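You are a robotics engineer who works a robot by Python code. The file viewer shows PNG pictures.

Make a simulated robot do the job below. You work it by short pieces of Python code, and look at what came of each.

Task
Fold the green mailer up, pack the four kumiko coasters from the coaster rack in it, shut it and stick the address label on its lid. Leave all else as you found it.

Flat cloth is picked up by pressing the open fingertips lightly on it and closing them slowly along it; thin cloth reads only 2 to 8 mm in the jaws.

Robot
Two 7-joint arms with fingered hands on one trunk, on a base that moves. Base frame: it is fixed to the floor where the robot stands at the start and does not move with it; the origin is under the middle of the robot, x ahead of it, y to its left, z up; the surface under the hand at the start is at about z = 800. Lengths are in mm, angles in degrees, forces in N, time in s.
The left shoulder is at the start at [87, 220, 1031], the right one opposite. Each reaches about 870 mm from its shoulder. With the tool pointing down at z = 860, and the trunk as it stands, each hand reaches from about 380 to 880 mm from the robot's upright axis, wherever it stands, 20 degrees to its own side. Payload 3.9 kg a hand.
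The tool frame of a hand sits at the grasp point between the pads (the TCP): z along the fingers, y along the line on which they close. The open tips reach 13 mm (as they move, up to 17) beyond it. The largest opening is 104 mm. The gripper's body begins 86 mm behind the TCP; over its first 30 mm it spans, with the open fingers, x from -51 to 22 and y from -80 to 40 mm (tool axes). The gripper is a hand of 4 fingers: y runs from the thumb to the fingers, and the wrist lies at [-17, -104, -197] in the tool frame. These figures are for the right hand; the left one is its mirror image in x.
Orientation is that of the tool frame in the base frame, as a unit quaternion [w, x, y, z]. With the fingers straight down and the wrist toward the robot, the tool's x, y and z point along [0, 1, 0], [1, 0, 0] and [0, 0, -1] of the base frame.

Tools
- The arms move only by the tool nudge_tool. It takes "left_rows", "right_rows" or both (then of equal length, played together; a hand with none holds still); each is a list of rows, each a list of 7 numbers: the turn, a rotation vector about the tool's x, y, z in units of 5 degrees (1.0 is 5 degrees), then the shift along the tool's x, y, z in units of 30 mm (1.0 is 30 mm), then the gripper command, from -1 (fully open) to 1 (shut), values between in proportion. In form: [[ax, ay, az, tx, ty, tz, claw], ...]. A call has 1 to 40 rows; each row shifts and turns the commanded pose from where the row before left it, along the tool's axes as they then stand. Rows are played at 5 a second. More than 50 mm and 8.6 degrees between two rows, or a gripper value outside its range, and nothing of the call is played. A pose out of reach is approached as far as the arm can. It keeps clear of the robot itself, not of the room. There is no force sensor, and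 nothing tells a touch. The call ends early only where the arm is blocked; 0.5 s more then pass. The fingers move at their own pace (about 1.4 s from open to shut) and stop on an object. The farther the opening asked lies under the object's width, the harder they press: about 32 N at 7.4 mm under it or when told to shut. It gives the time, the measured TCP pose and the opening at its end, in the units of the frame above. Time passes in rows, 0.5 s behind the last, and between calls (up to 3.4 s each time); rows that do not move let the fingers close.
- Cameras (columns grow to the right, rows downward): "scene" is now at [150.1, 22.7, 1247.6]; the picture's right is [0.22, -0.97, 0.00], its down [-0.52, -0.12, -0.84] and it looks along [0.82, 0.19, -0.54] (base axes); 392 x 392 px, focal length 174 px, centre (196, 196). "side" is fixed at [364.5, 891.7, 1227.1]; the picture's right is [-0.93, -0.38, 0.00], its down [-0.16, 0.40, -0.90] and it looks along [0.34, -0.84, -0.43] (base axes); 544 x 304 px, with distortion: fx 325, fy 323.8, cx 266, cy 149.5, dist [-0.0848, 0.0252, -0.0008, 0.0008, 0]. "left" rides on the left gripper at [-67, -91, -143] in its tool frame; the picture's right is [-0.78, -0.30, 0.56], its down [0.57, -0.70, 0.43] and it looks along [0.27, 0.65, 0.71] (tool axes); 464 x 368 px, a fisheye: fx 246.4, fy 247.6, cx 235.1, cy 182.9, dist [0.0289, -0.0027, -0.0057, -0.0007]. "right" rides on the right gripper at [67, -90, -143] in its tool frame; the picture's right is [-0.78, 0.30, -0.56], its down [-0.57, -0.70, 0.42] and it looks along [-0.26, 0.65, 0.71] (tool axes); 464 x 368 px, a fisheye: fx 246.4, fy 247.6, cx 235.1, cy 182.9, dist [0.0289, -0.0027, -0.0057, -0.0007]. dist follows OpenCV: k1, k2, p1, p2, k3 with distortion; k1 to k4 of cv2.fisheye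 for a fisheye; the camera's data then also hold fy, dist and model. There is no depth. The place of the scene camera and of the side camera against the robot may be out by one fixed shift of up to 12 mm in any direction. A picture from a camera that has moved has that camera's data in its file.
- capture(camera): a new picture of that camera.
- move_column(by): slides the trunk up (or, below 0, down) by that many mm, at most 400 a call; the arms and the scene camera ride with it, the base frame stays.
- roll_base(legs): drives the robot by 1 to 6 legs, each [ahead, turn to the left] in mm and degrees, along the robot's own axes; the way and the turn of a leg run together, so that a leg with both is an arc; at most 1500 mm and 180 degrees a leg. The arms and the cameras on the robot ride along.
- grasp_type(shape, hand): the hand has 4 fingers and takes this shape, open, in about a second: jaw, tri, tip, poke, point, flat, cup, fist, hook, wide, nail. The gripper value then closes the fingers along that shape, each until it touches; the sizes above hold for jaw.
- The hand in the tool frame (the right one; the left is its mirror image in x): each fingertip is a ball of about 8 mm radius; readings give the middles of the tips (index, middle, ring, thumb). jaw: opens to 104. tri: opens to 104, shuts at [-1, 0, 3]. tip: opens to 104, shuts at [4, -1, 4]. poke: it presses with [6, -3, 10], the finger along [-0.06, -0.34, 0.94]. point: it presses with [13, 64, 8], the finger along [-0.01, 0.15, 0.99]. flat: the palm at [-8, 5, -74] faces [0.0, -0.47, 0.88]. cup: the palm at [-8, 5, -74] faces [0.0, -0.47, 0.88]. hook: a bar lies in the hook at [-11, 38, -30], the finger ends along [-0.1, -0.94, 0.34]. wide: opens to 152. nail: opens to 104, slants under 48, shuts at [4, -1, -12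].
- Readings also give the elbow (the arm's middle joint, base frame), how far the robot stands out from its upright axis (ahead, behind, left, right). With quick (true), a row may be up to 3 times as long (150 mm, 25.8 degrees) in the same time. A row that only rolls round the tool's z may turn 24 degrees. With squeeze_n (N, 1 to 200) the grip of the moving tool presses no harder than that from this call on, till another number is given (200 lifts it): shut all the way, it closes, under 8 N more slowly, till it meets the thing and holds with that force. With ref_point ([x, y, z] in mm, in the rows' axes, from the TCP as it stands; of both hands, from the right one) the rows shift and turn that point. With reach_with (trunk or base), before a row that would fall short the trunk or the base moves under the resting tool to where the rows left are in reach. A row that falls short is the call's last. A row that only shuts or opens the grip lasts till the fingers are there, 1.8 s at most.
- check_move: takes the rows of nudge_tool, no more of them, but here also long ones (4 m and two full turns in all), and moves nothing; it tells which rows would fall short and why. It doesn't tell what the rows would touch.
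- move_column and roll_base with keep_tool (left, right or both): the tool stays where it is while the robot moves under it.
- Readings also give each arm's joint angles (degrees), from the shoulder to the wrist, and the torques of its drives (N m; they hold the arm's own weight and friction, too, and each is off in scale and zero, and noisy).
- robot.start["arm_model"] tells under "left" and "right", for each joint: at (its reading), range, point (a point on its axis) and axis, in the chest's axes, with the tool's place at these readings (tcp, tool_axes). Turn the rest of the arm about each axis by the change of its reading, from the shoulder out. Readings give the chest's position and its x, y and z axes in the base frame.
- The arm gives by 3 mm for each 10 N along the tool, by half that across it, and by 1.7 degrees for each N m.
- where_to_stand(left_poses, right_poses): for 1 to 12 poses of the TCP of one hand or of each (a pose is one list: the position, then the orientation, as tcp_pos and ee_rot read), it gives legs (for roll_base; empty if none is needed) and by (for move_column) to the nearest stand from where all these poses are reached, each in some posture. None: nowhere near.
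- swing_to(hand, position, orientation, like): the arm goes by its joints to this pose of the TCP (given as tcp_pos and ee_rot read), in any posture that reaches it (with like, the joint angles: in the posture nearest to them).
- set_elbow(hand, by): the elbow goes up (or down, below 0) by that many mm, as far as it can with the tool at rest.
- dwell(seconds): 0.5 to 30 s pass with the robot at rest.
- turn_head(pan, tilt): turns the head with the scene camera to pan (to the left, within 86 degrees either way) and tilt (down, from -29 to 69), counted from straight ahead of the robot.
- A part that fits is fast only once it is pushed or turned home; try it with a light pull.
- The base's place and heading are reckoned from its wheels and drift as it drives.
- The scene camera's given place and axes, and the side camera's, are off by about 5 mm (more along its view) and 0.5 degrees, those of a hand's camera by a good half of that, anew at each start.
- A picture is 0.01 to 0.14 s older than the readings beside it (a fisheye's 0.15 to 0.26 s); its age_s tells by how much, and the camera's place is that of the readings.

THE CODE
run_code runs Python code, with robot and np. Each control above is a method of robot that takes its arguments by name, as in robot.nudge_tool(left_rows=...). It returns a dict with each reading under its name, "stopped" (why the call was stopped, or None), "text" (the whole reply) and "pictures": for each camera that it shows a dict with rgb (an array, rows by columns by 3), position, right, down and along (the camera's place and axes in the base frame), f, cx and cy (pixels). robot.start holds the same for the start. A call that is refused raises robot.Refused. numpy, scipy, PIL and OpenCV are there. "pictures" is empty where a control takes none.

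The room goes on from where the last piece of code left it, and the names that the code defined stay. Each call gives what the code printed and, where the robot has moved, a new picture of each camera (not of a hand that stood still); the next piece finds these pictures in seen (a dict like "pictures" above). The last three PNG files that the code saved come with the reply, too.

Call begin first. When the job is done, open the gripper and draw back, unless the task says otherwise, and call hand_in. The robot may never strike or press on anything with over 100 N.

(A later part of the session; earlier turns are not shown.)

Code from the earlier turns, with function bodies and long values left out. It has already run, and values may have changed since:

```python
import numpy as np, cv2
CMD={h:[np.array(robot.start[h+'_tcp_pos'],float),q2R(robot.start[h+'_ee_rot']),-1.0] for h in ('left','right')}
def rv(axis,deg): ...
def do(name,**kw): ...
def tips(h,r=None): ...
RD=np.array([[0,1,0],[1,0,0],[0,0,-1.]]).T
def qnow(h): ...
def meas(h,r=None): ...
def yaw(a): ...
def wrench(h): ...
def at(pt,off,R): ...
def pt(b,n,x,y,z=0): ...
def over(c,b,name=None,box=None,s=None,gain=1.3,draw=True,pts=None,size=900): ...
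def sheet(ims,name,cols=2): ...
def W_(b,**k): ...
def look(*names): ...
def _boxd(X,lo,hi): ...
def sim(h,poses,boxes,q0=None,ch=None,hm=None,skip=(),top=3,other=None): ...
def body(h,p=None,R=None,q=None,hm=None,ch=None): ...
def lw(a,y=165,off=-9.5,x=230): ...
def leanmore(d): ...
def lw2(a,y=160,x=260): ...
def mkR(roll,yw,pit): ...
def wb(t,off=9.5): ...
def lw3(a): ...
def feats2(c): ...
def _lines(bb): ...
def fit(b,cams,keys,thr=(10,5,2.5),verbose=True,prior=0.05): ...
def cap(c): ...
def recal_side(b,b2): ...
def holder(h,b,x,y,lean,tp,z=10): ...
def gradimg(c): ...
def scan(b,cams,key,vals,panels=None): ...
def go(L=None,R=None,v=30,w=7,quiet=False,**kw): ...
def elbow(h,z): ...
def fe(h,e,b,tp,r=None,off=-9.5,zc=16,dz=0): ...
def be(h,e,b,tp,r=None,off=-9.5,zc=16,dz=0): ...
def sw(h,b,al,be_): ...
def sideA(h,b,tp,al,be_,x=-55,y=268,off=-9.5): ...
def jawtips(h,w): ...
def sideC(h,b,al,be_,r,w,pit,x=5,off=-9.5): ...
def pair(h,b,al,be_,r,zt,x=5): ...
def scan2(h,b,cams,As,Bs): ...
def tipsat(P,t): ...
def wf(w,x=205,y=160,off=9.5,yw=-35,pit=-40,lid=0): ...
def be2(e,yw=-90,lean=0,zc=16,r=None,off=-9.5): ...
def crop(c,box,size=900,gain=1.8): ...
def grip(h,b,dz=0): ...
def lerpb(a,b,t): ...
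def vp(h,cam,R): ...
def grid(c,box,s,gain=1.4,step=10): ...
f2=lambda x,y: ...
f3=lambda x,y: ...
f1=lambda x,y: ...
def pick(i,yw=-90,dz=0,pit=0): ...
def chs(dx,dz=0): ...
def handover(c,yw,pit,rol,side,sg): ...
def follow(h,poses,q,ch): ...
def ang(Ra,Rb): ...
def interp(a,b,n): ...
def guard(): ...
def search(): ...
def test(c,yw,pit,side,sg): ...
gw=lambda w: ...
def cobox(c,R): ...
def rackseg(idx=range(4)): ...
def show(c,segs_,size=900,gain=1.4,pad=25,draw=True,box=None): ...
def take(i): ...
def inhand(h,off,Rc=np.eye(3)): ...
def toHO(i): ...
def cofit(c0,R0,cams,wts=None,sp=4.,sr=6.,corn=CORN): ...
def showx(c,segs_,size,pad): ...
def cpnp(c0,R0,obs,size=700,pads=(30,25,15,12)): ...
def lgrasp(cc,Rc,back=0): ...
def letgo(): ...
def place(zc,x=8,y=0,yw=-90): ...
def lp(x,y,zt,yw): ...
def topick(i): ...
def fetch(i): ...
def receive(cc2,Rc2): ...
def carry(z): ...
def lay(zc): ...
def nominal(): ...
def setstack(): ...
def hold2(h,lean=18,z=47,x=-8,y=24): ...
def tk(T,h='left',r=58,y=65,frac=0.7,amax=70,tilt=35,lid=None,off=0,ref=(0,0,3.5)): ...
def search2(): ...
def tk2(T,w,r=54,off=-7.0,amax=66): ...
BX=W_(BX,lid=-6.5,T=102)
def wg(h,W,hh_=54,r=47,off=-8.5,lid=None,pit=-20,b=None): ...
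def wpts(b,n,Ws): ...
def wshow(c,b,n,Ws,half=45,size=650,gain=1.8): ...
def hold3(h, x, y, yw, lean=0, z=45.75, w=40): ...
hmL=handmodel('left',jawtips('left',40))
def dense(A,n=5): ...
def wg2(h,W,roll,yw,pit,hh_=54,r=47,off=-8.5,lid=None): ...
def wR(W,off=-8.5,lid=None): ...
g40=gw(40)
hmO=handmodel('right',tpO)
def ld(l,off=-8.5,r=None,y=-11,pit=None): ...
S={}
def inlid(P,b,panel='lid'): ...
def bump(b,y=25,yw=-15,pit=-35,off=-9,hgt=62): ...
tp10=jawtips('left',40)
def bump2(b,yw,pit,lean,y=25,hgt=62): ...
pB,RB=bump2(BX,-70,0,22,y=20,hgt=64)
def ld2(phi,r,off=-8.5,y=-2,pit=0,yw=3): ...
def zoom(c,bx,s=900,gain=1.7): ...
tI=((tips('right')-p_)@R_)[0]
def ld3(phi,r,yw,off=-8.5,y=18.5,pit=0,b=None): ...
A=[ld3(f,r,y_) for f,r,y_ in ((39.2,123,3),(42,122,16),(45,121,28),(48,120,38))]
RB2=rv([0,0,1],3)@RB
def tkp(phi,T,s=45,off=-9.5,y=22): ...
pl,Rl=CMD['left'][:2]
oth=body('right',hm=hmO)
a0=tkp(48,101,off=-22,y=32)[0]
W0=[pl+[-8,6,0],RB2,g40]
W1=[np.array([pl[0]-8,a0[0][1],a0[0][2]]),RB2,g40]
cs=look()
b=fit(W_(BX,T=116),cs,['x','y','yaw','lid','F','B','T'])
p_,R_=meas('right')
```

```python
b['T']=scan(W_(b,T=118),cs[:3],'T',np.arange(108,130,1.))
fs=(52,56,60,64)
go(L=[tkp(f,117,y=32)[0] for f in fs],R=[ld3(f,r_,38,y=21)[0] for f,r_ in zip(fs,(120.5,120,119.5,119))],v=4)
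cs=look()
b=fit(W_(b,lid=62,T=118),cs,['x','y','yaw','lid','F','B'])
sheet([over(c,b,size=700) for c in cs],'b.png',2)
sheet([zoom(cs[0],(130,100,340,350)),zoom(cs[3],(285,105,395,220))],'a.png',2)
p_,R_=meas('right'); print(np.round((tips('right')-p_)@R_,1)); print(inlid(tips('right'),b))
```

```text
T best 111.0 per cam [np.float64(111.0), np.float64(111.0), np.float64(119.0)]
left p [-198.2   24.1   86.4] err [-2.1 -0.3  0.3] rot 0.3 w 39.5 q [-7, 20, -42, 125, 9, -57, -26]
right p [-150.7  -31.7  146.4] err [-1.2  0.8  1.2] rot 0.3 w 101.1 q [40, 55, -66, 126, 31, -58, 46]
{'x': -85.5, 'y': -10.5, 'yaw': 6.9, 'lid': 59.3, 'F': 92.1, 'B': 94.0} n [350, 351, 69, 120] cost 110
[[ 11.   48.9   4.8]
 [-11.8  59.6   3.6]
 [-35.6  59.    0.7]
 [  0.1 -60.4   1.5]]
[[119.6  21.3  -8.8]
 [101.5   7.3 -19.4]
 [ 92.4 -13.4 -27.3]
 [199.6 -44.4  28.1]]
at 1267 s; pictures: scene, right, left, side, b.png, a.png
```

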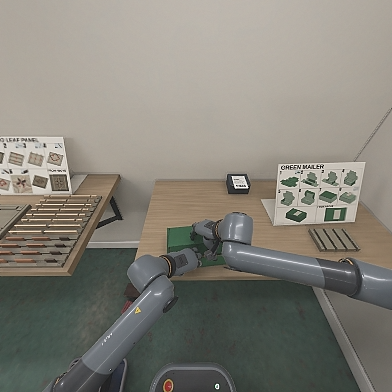

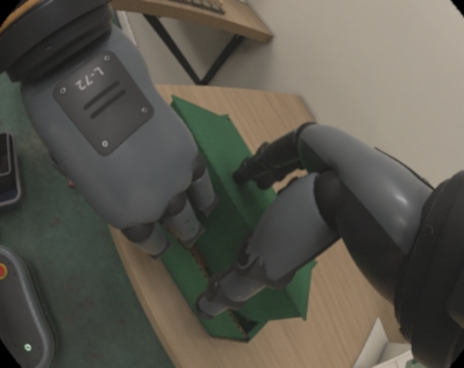

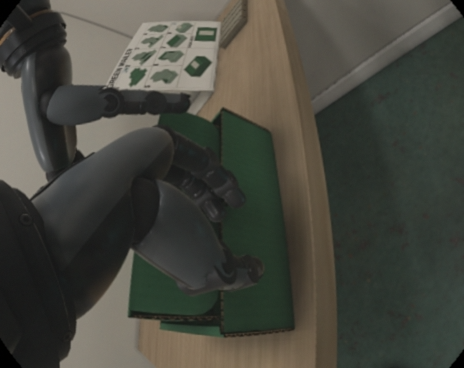

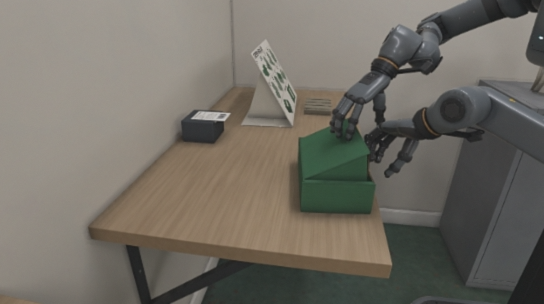

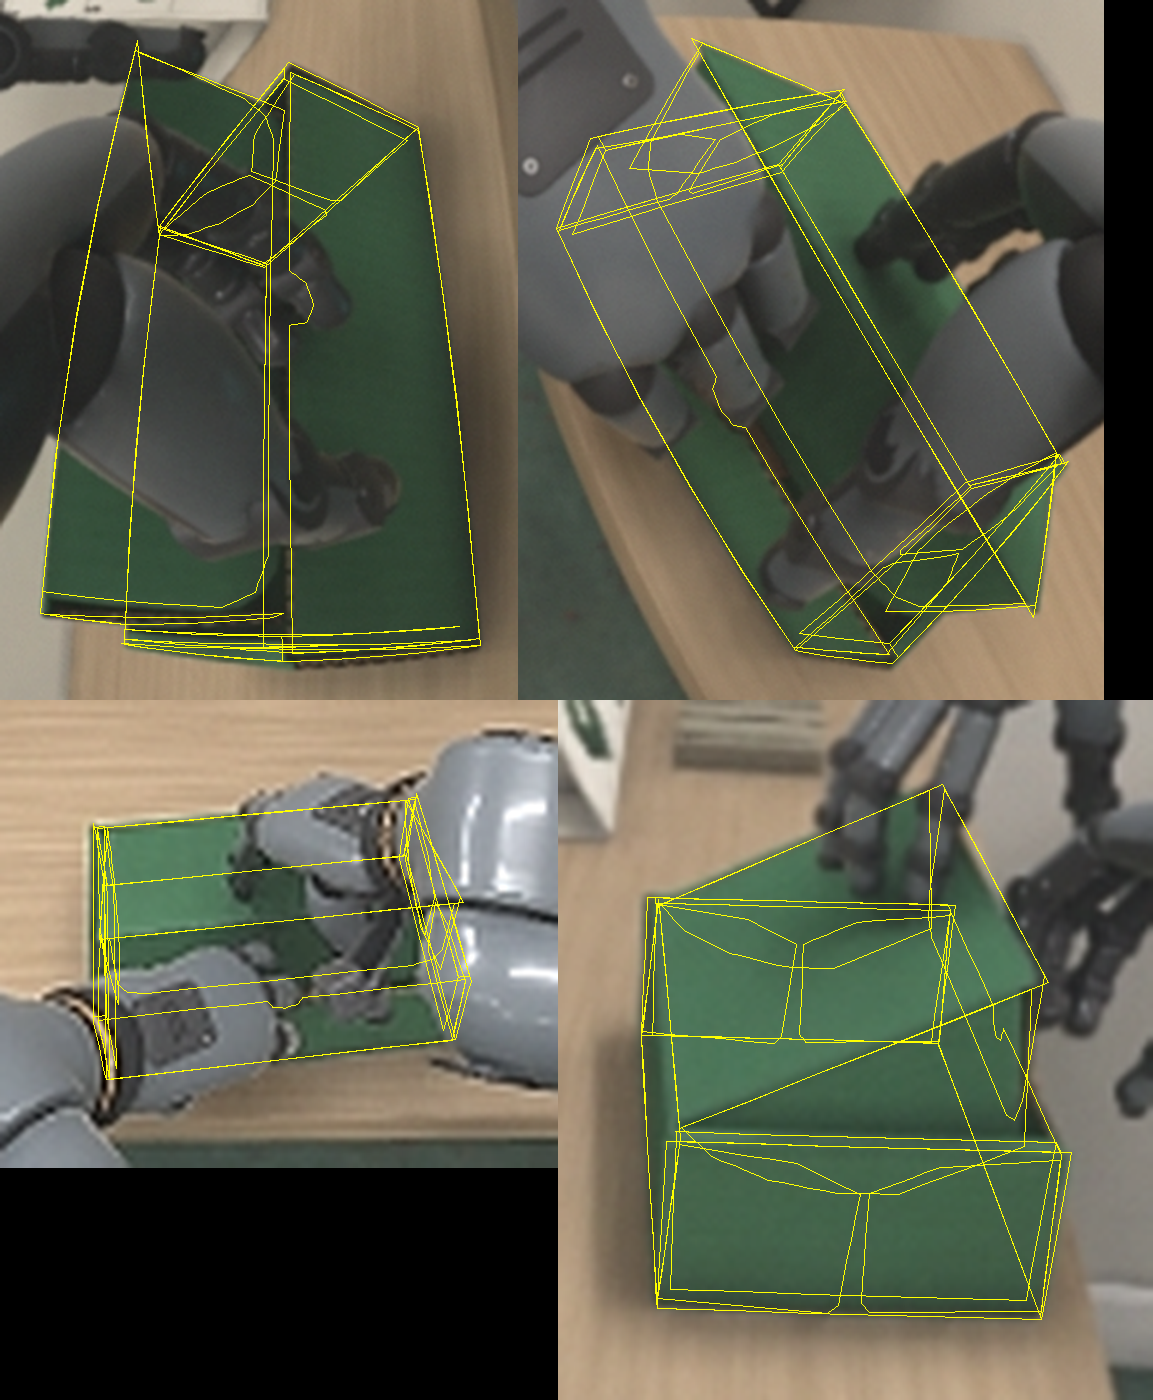

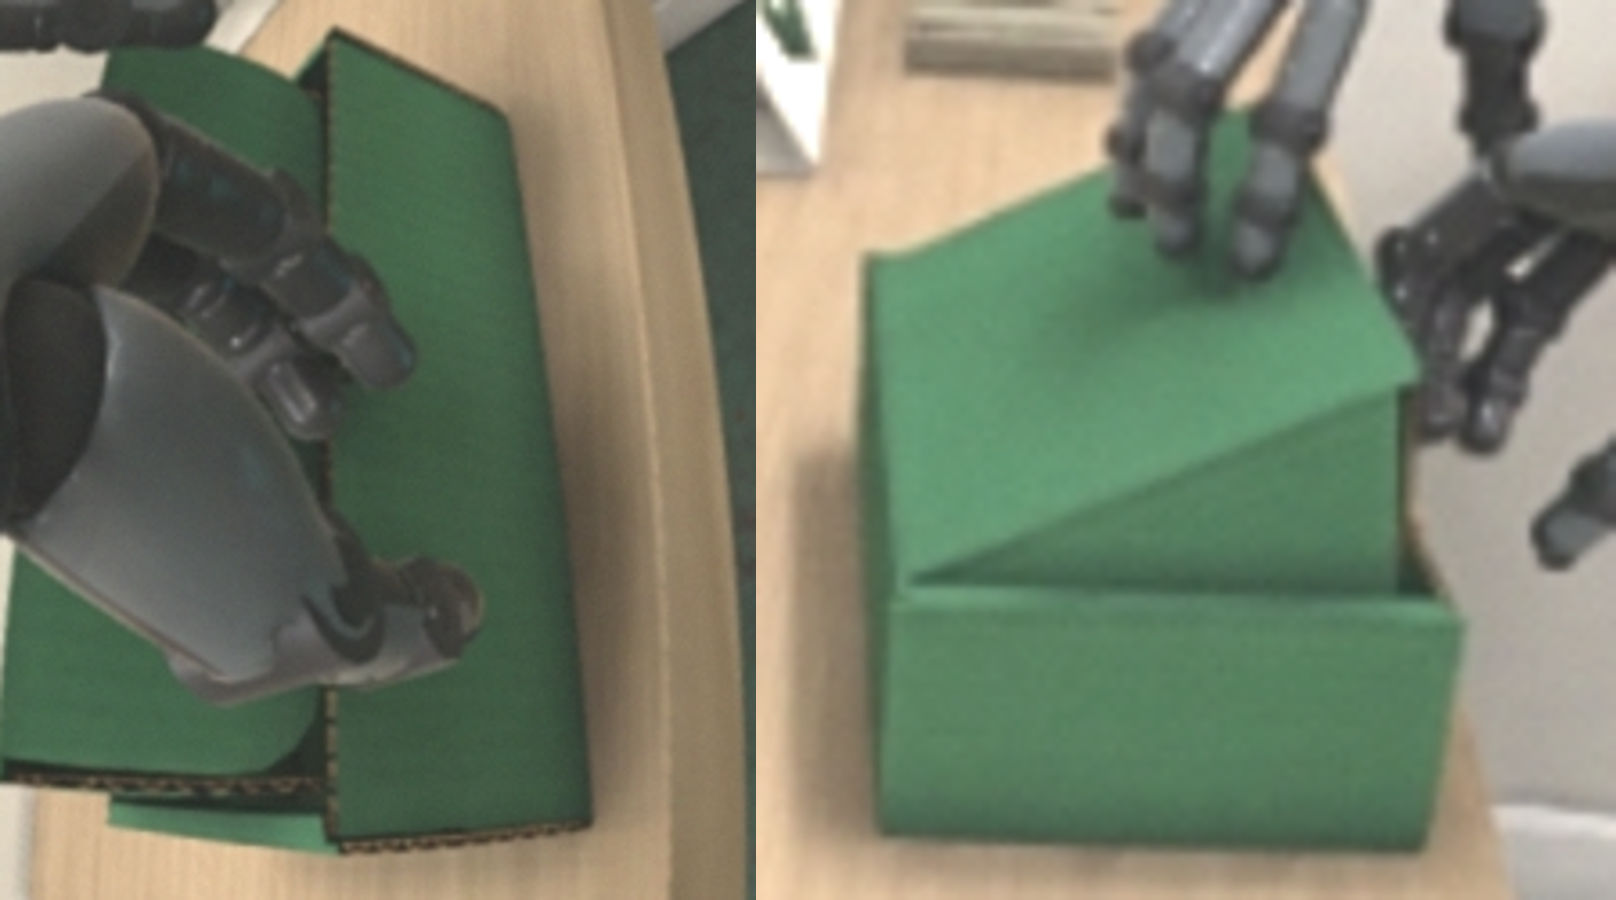

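```python
go(L=[tkp(66.5,116,s=42,y=32)[0],tkp(69,114,s=37,y=32)[0]],R=[ld3(f,119,38,y=21)[0] for f in (66.5,69)],v=3)
pl,Rl=CMD['left'][:2]
go(L=[[pl+[-14,-2,2],Rl,g40]],v=3)
go(L=[[pl+[-45,50,5],Rl,g40]],v=12)
cs=look()
b=fit(W_(b,lid=65,T=106),cs,['x','y','yaw','lid','F','B'])
sheet([over(c,b,size=700) for c in cs],'b.png',2)
sheet([zoom(cs[1],(100,70,340,350)),zoom(cs[3],(285,105,395,220))],'a.png',2)
p_,R_=meas('right'); print(np.round((tips('right')-p_)@R_,1)); print(inlid(tips('right'),b))
```

```text
left p [-200.    24.2   82.6] err [0.1 0.2 0.8] rot 0.3 w 39.5 q [-8, 20, -42, 124, 8, -56, -26]
right p [-155.5  -32.5  137.1] err [-1.3  0.5  1.2] rot 0.3 w 99.6 q [38, 55, -66, 126, 30, -58, 46]
left p [-216.4   20.5   83.8] err [-2.3 -1.5 -0. ] rot 0.3 w 39.5 q [-10, 20, -44, 126, 6, -56, -25]
left p [-246.7   73.4   87.6] err [-1.6 -0.5  0.8] rot 0.3 w 39.5 q [-19, 29, -39, 135, 11, -53, -28]
{'x': -86.2, 'y': -11.2, 'yaw': 6.8, 'lid': 61.5, 'F': 90.6, 'B': 96.1} n [141, 533, 90, 120] cost 104
[[ 11.1  50.5   3.7]
 [-11.8  59.6   3.6]
 [-35.6  59.    0.7]
 [  0.1 -60.4   1.5]]
[[115.3  22.7 -10.1]
 [ 97.2   7.8 -17.7]
 [ 87.4 -12.8 -25. ]
 [198.6 -44.3  21.7]]
at 1272 s; pictures: scene, right, left, side, b.png, a.png
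```

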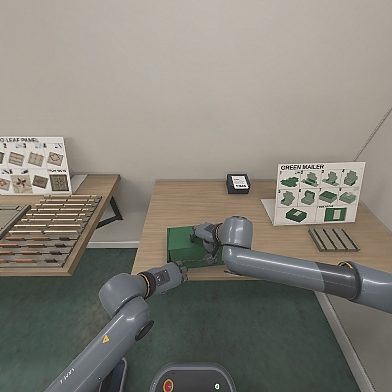

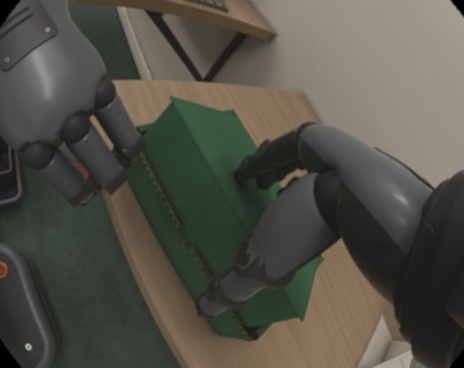

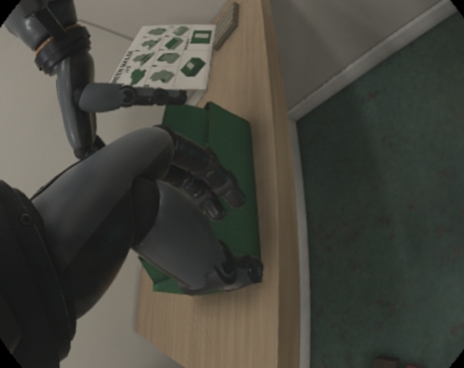

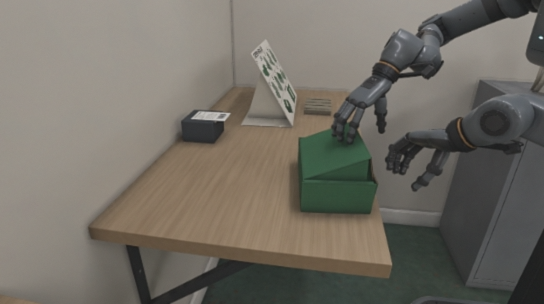

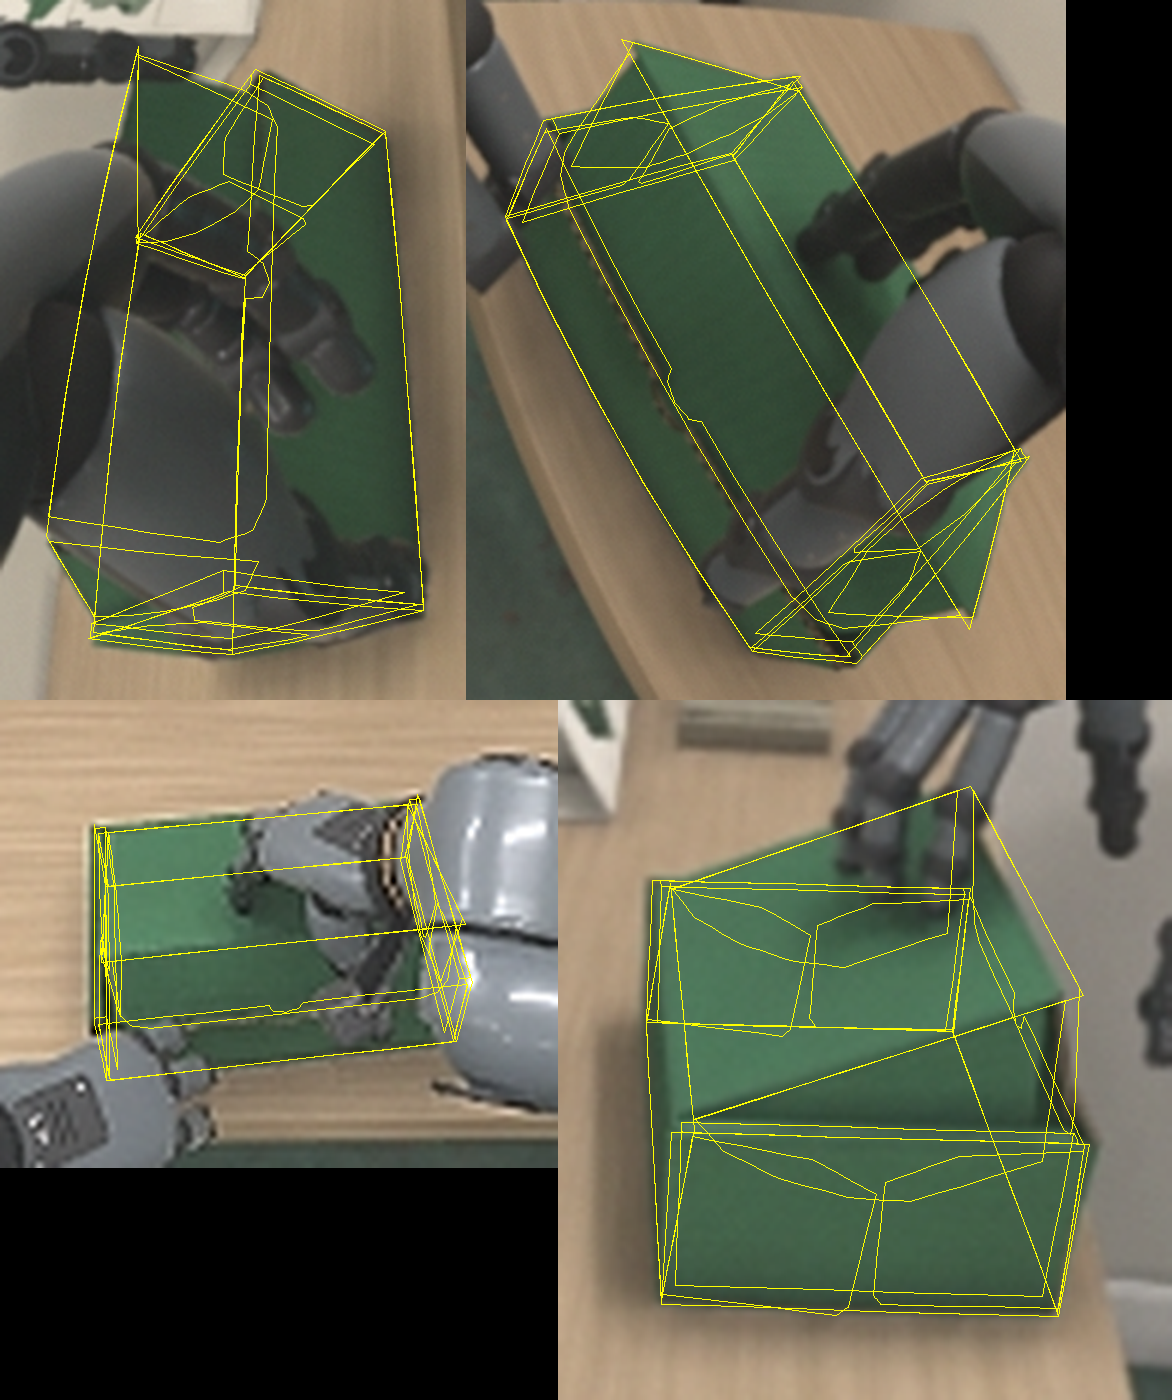

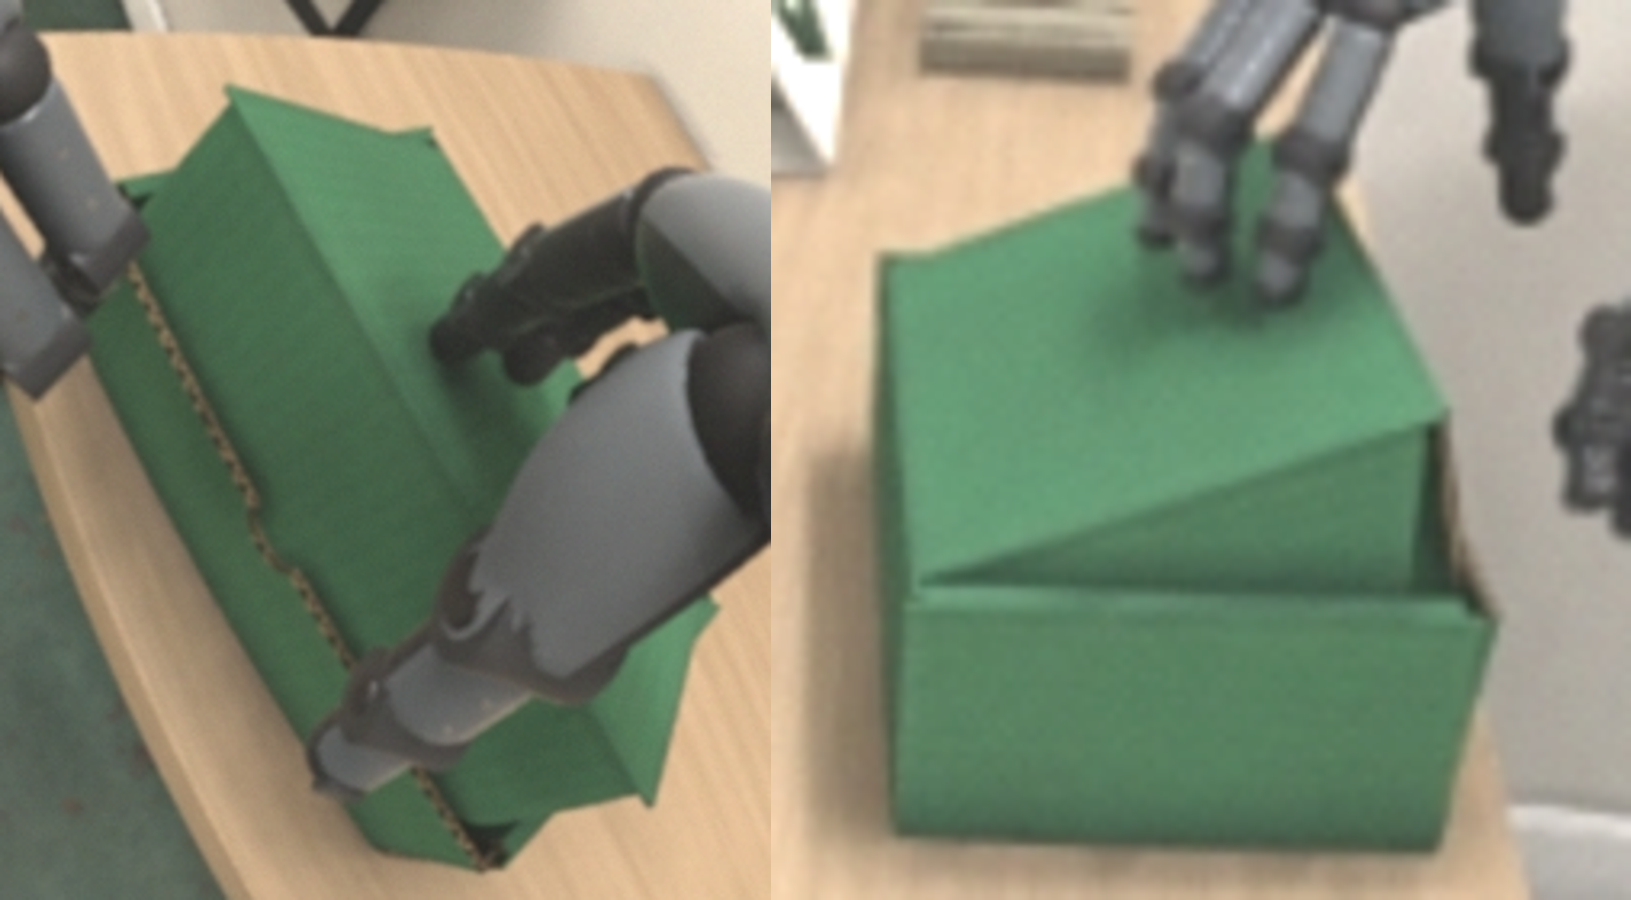

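```python
go(R=[ld3(f,r_,38,y=21)[0] for f,r_ in ((74,118),(79,117),(84,116),(88,115))],v=4)
cs=look()
b=W_(b,lid=86,B=92,F=87,T=100)
sheet([over(c,b,size=700) for c in cs],'b.png',2)
sheet([zoom(cs[1],(100,70,340,350)),zoom(cs[3],(285,105,395,220))],'a.png',2)
p_,R_=meas('right'); print(np.round((tips('right')-p_)@R_,1)); print(tips('right'))
```

```text
right p [-162.3  -34.1  100. ] err [-1.5 -0.4  2.1] rot 0.3 w 100.1 q [36, 53, -69, 122, 24, -54, 47]
[[ 11.2  49.5   4.9]
 [-11.8  59.6   3.6]
 [-35.6  59.    0.7]
 [  0.1 -60.4   1.5]]
[[-129.94106924    5.49253988   95.2256629 ]
 [-107.81420165   -6.38809204   96.6229158 ]
 [ -93.62366468  -25.48788201   99.62902348]
 [-209.64758364  -70.97558583   98.72956249]]
at 1275 s; pictures: scene, right, side, b.png, a.png
```

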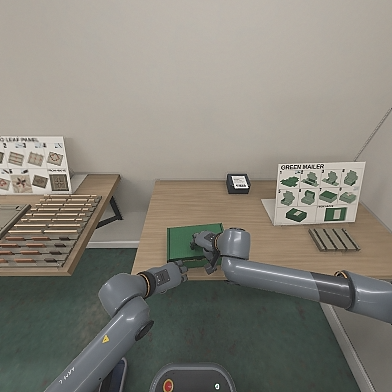

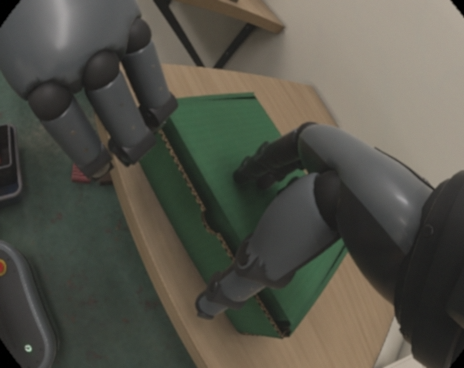

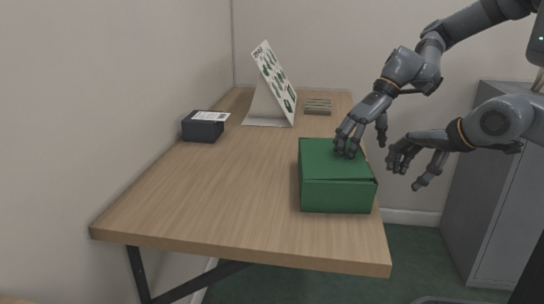

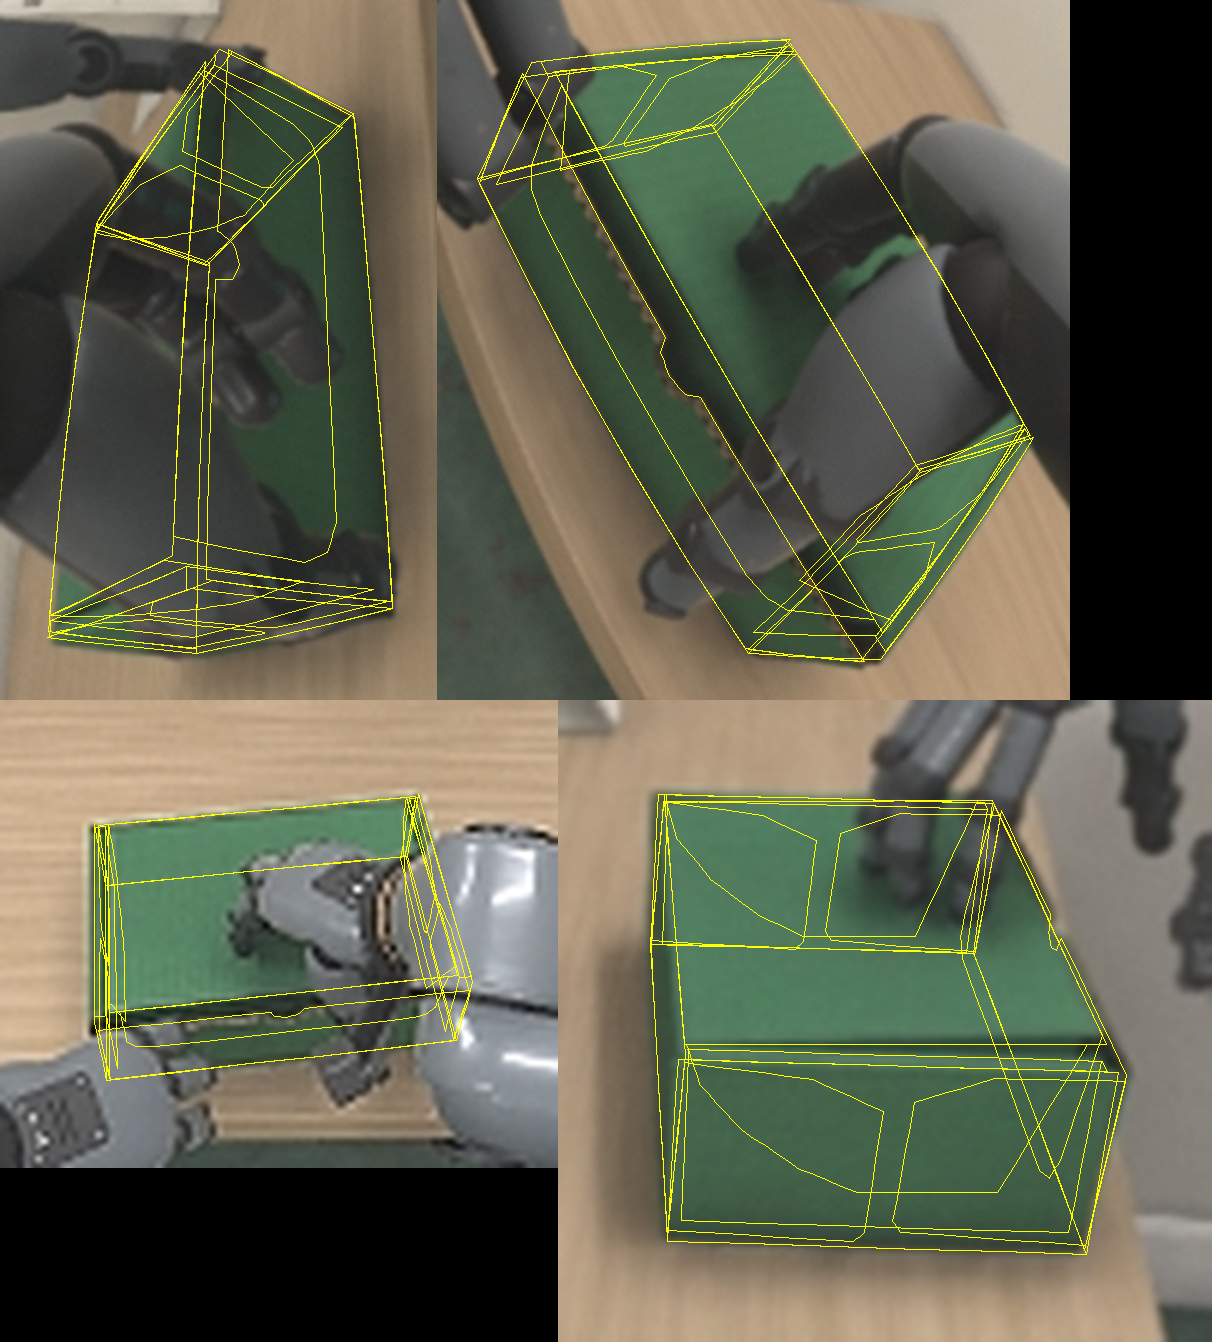

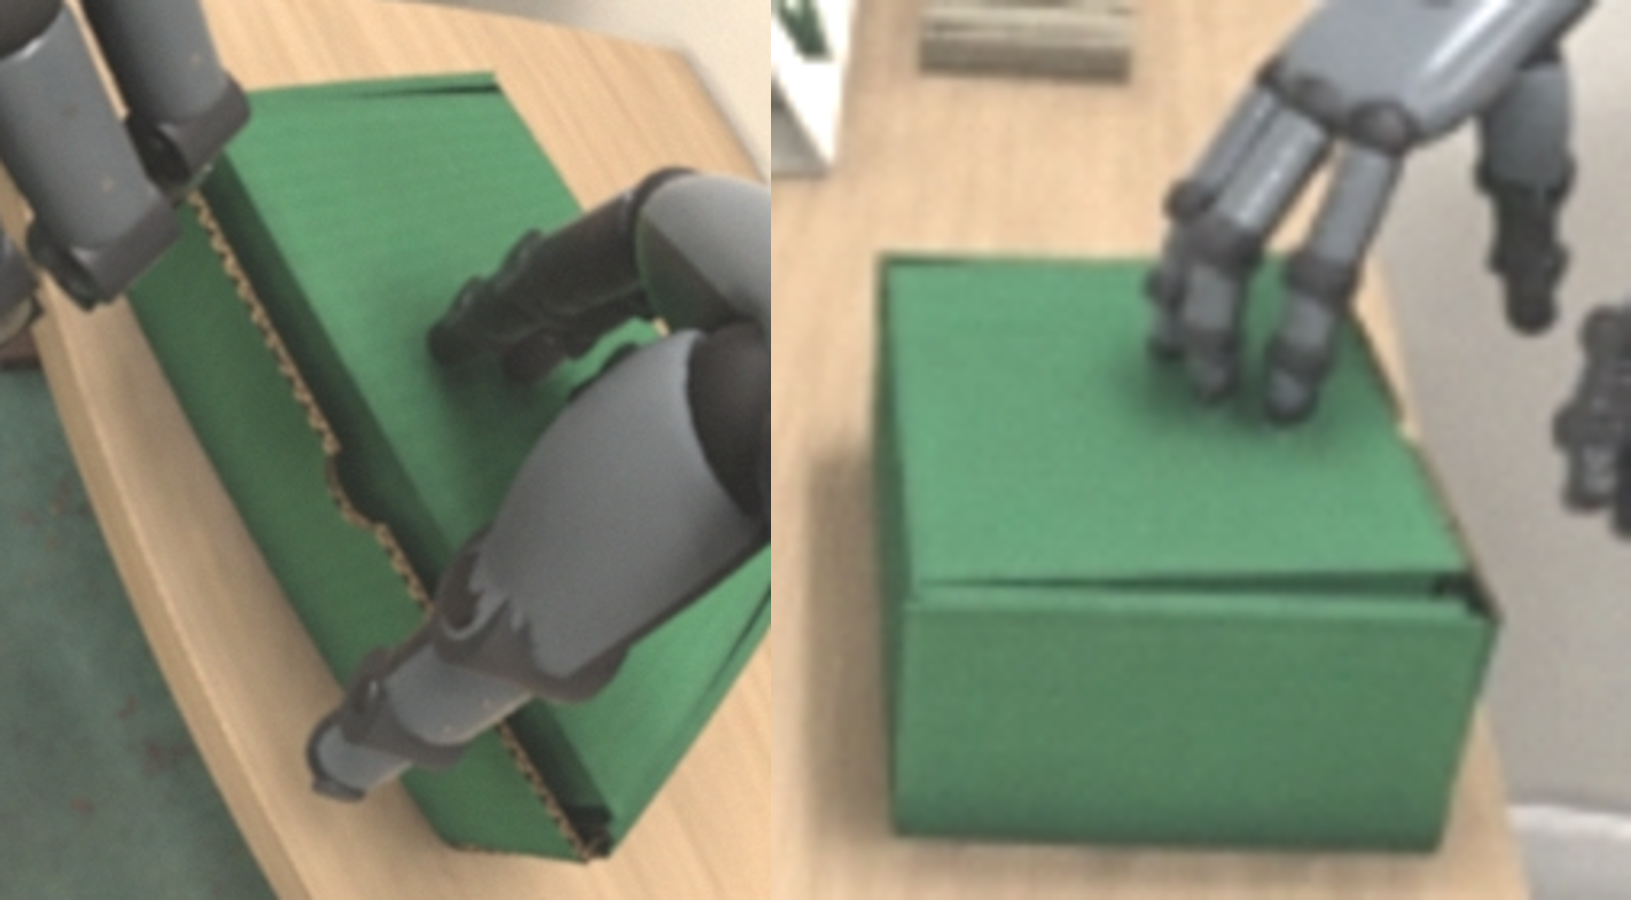

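```python
pr,Rr=CMD['right'][:2]
import inspect
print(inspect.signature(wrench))
tq0=np.array(S['last']['right_joint torques'])
for dz_ in (-4,-7,-9.5,-12):
    go(R=[[pr+[0,0,dz_],Rr,-1]],v=3)
    p_,R_=meas('right')
    try: w_=np.round(wrench('right',tq0),1)
    except Exception as e: w_=e
    print(dz_,np.round(tips('right')[:3,2],1),np.round((tips('right')-p_)@R_,1)[:2].tolist(),w_)
cs=look()
sheet([zoom(cs[1],(100,70,340,350)),zoom(cs[3],(285,105,395,220))],'a.png',2)
```

```text
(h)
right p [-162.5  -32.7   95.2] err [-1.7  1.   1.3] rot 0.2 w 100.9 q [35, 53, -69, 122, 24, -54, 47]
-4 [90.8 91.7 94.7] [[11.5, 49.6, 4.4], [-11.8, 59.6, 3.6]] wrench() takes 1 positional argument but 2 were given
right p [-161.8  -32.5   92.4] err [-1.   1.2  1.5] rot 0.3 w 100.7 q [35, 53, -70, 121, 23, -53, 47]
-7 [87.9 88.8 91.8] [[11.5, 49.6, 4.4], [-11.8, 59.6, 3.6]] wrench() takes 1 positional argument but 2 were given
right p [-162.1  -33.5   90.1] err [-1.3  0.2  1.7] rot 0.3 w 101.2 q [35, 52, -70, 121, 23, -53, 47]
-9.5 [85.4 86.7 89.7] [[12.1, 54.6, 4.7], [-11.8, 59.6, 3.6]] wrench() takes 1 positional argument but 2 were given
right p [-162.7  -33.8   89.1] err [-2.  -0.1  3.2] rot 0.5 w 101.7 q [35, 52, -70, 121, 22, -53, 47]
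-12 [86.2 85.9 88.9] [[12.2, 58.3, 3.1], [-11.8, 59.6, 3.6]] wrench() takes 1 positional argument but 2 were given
at 1279 s; pictures: scene, right, side, a.png
```

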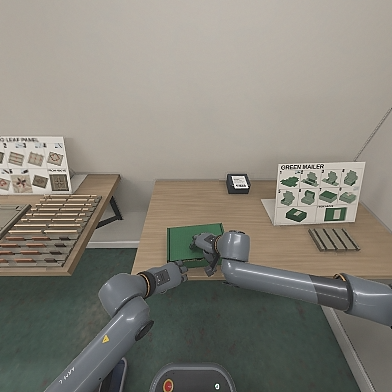

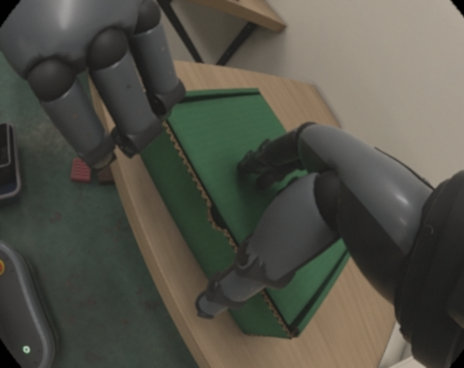

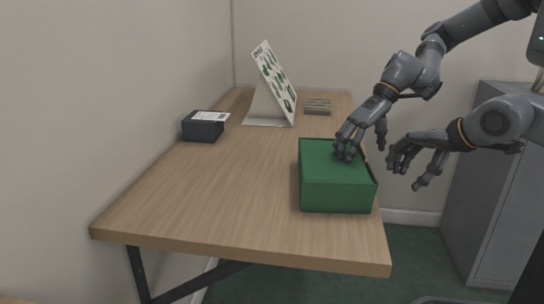

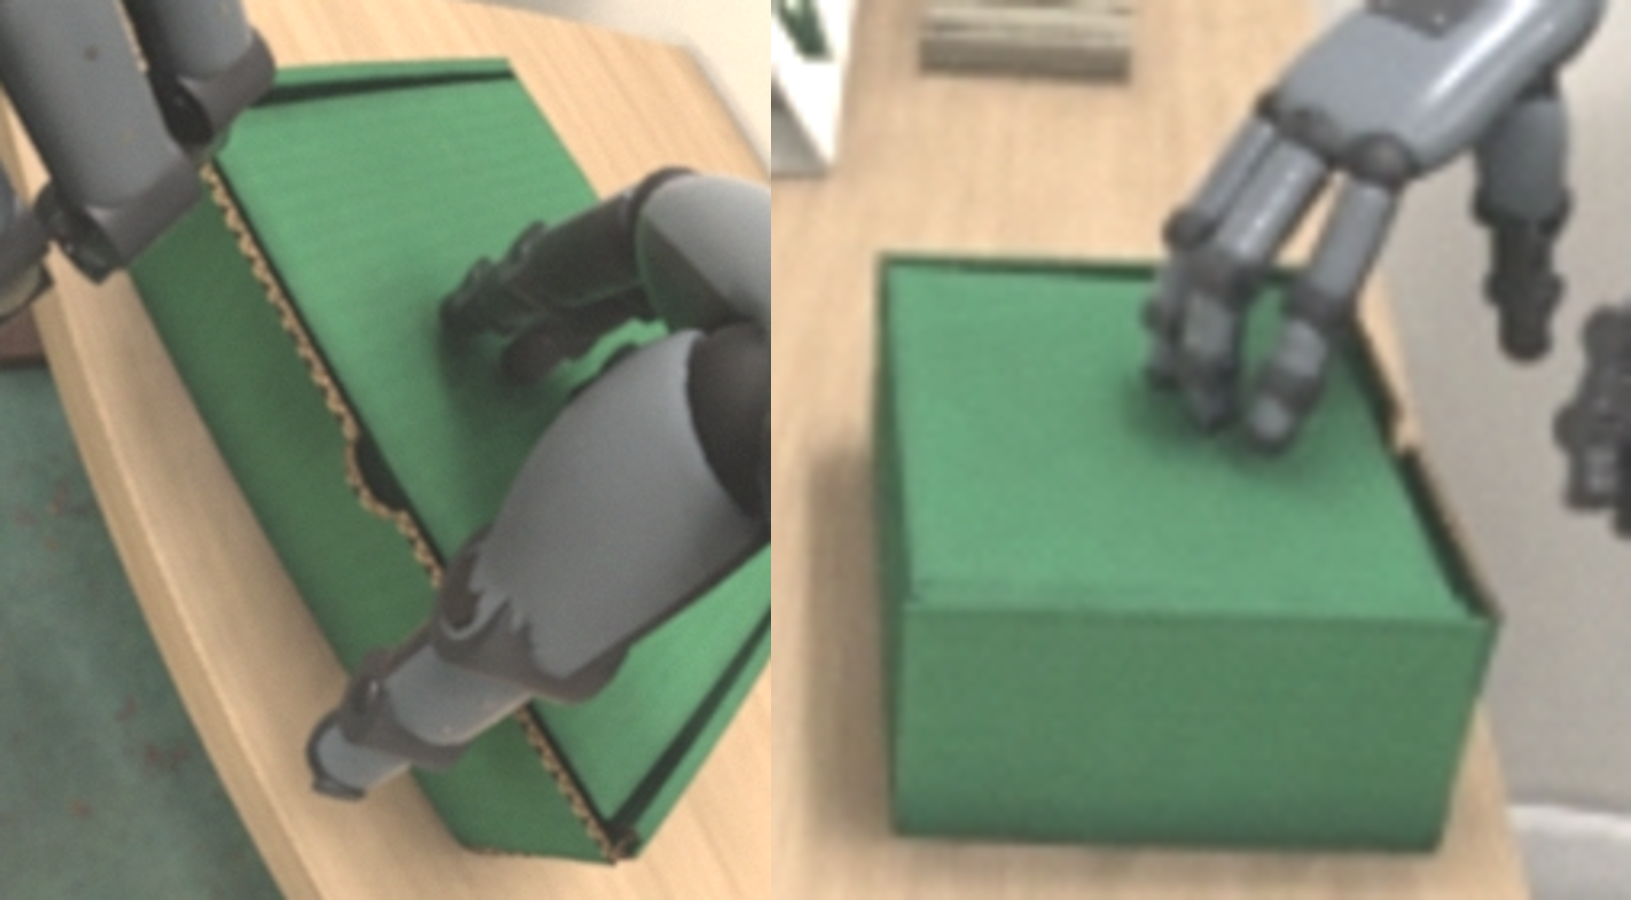

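```python
go(R=[[pr+[0,0,-13.5],Rr,-1]],v=3)
do('dwell',seconds=0.6)
go(R=[[pr+[0,0,8],Rr,-1]],v=3)
do('dwell',seconds=1.0)
cs=look(); print(np.round(tips('right')[:3,2],1))
sheet([zoom(cs[1],(100,70,340,350)),zoom(cs[3],(285,105,395,220))],'a.png',2)
```

```text
right p [-162.1  -32.9   89. ] err [-1.4  0.8  4.6] rot 0.7 w 101.5 q [34, 52, -70, 121, 22, -53, 47]
right p [-162.2  -33.   106.6] err [-1.4  0.7  0.7] rot 0.3 w 101.5 q [36, 53, -68, 123, 25, -55, 47]
[103.5 102.9 105.9]
at 1283 s; pictures: scene, right, side, a.png
```

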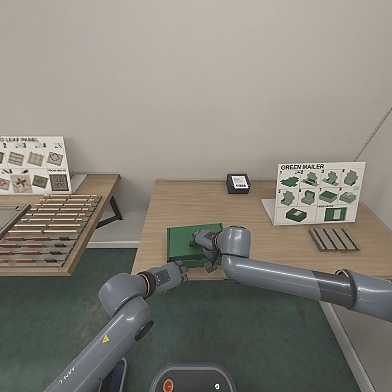

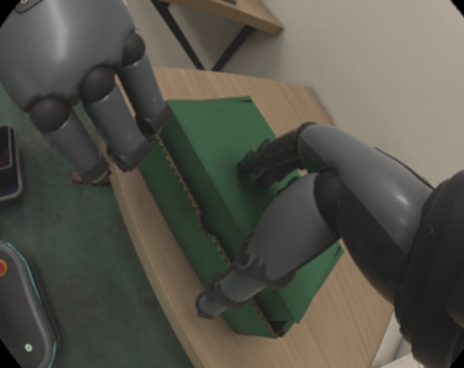

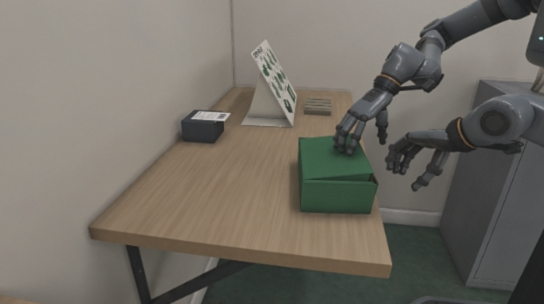

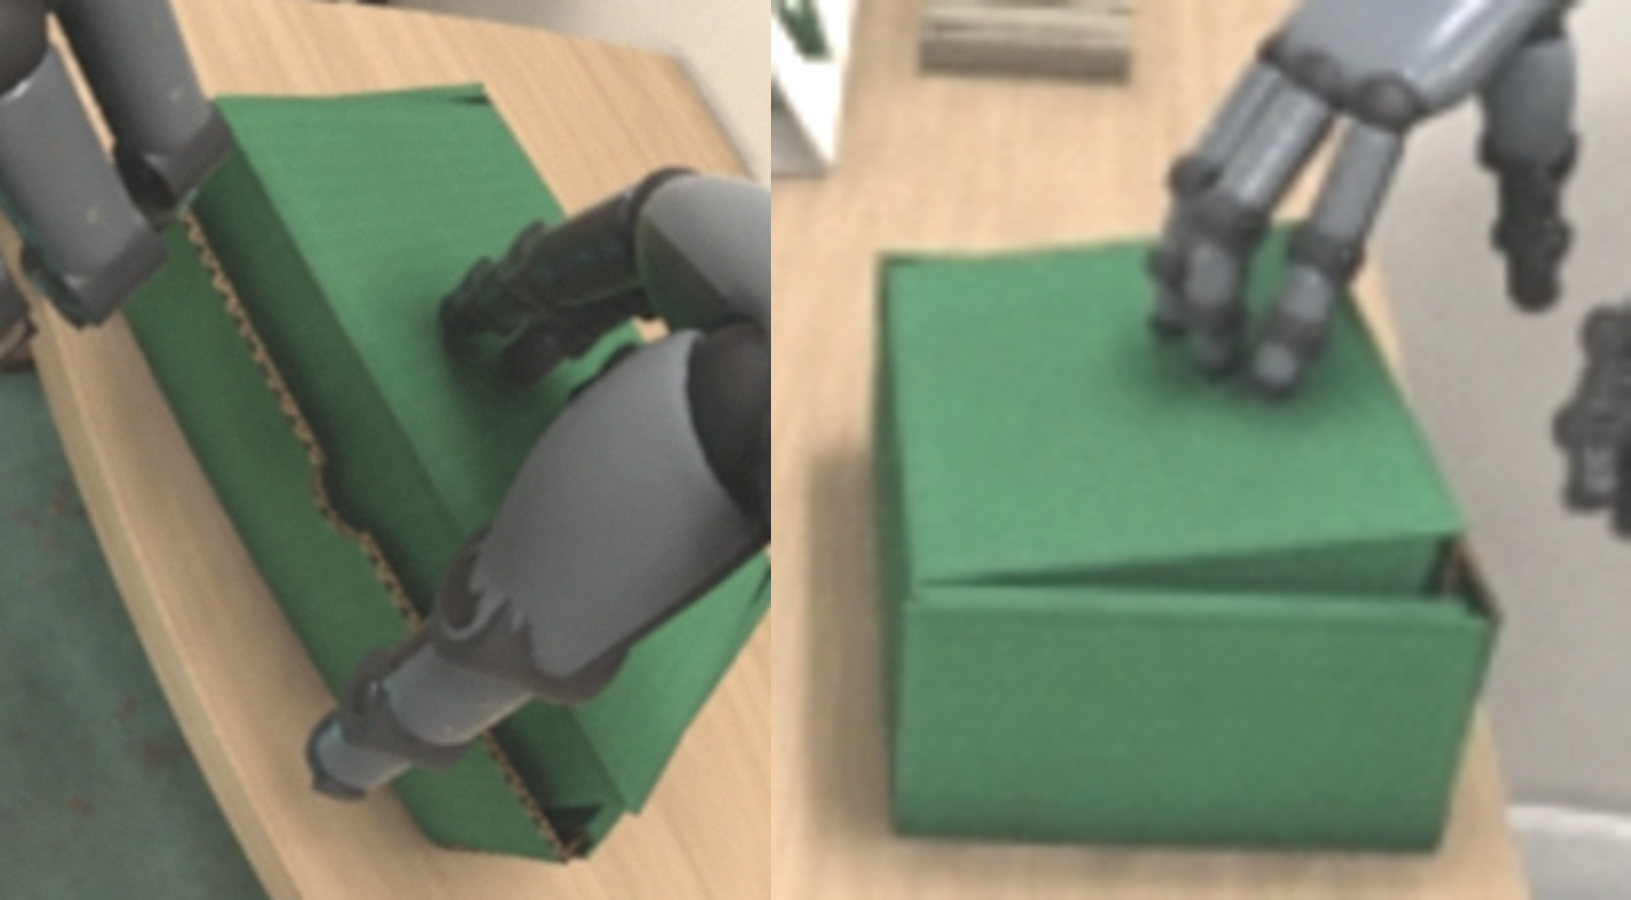

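```python
BX.update(x=-86,y=-11,yaw=6.8,B=92,F=87,T=100)
def lidang(cs,b=None,lo=50,hi=95):
    b=b or BX
    return scan(b,[cs[1],cs[3]],'lid',np.arange(lo,hi,.5))
go(R=[[pr+[2,0,25],Rr,-1],[pr+[8,0,45],Rr,-1],[pr+[14,0,62],Rr,-1]],v=5)
do('dwell',seconds=1.0)
cs=look(); print(np.round(tips('right')[:3],1))
l_=lidang(cs); b=W_(BX,lid=l_)
sheet([over(c,b,size=700) for c in cs],'b.png',2)
sheet([zoom(cs[1],(100,70,340,350)),zoom(cs[3],(285,105,395,220))],'a.png',2)
csA=cs
```

```text
right p [-148.4  -33.3  159.9] err [-1.6  0.4  0. ] rot 0.3 w 101.6 q [42, 56, -65, 127, 34, -59, 46]
[[-109.7   11.9  156.4]
 [ -94.2   -6.3  155.8]
 [ -80.   -25.4  158.8]]
lid best 76.0 per cam [np.float64(76.0), np.float64(75.5)]
at 1288 s; pictures: scene, right, side, b.png, a.png
```

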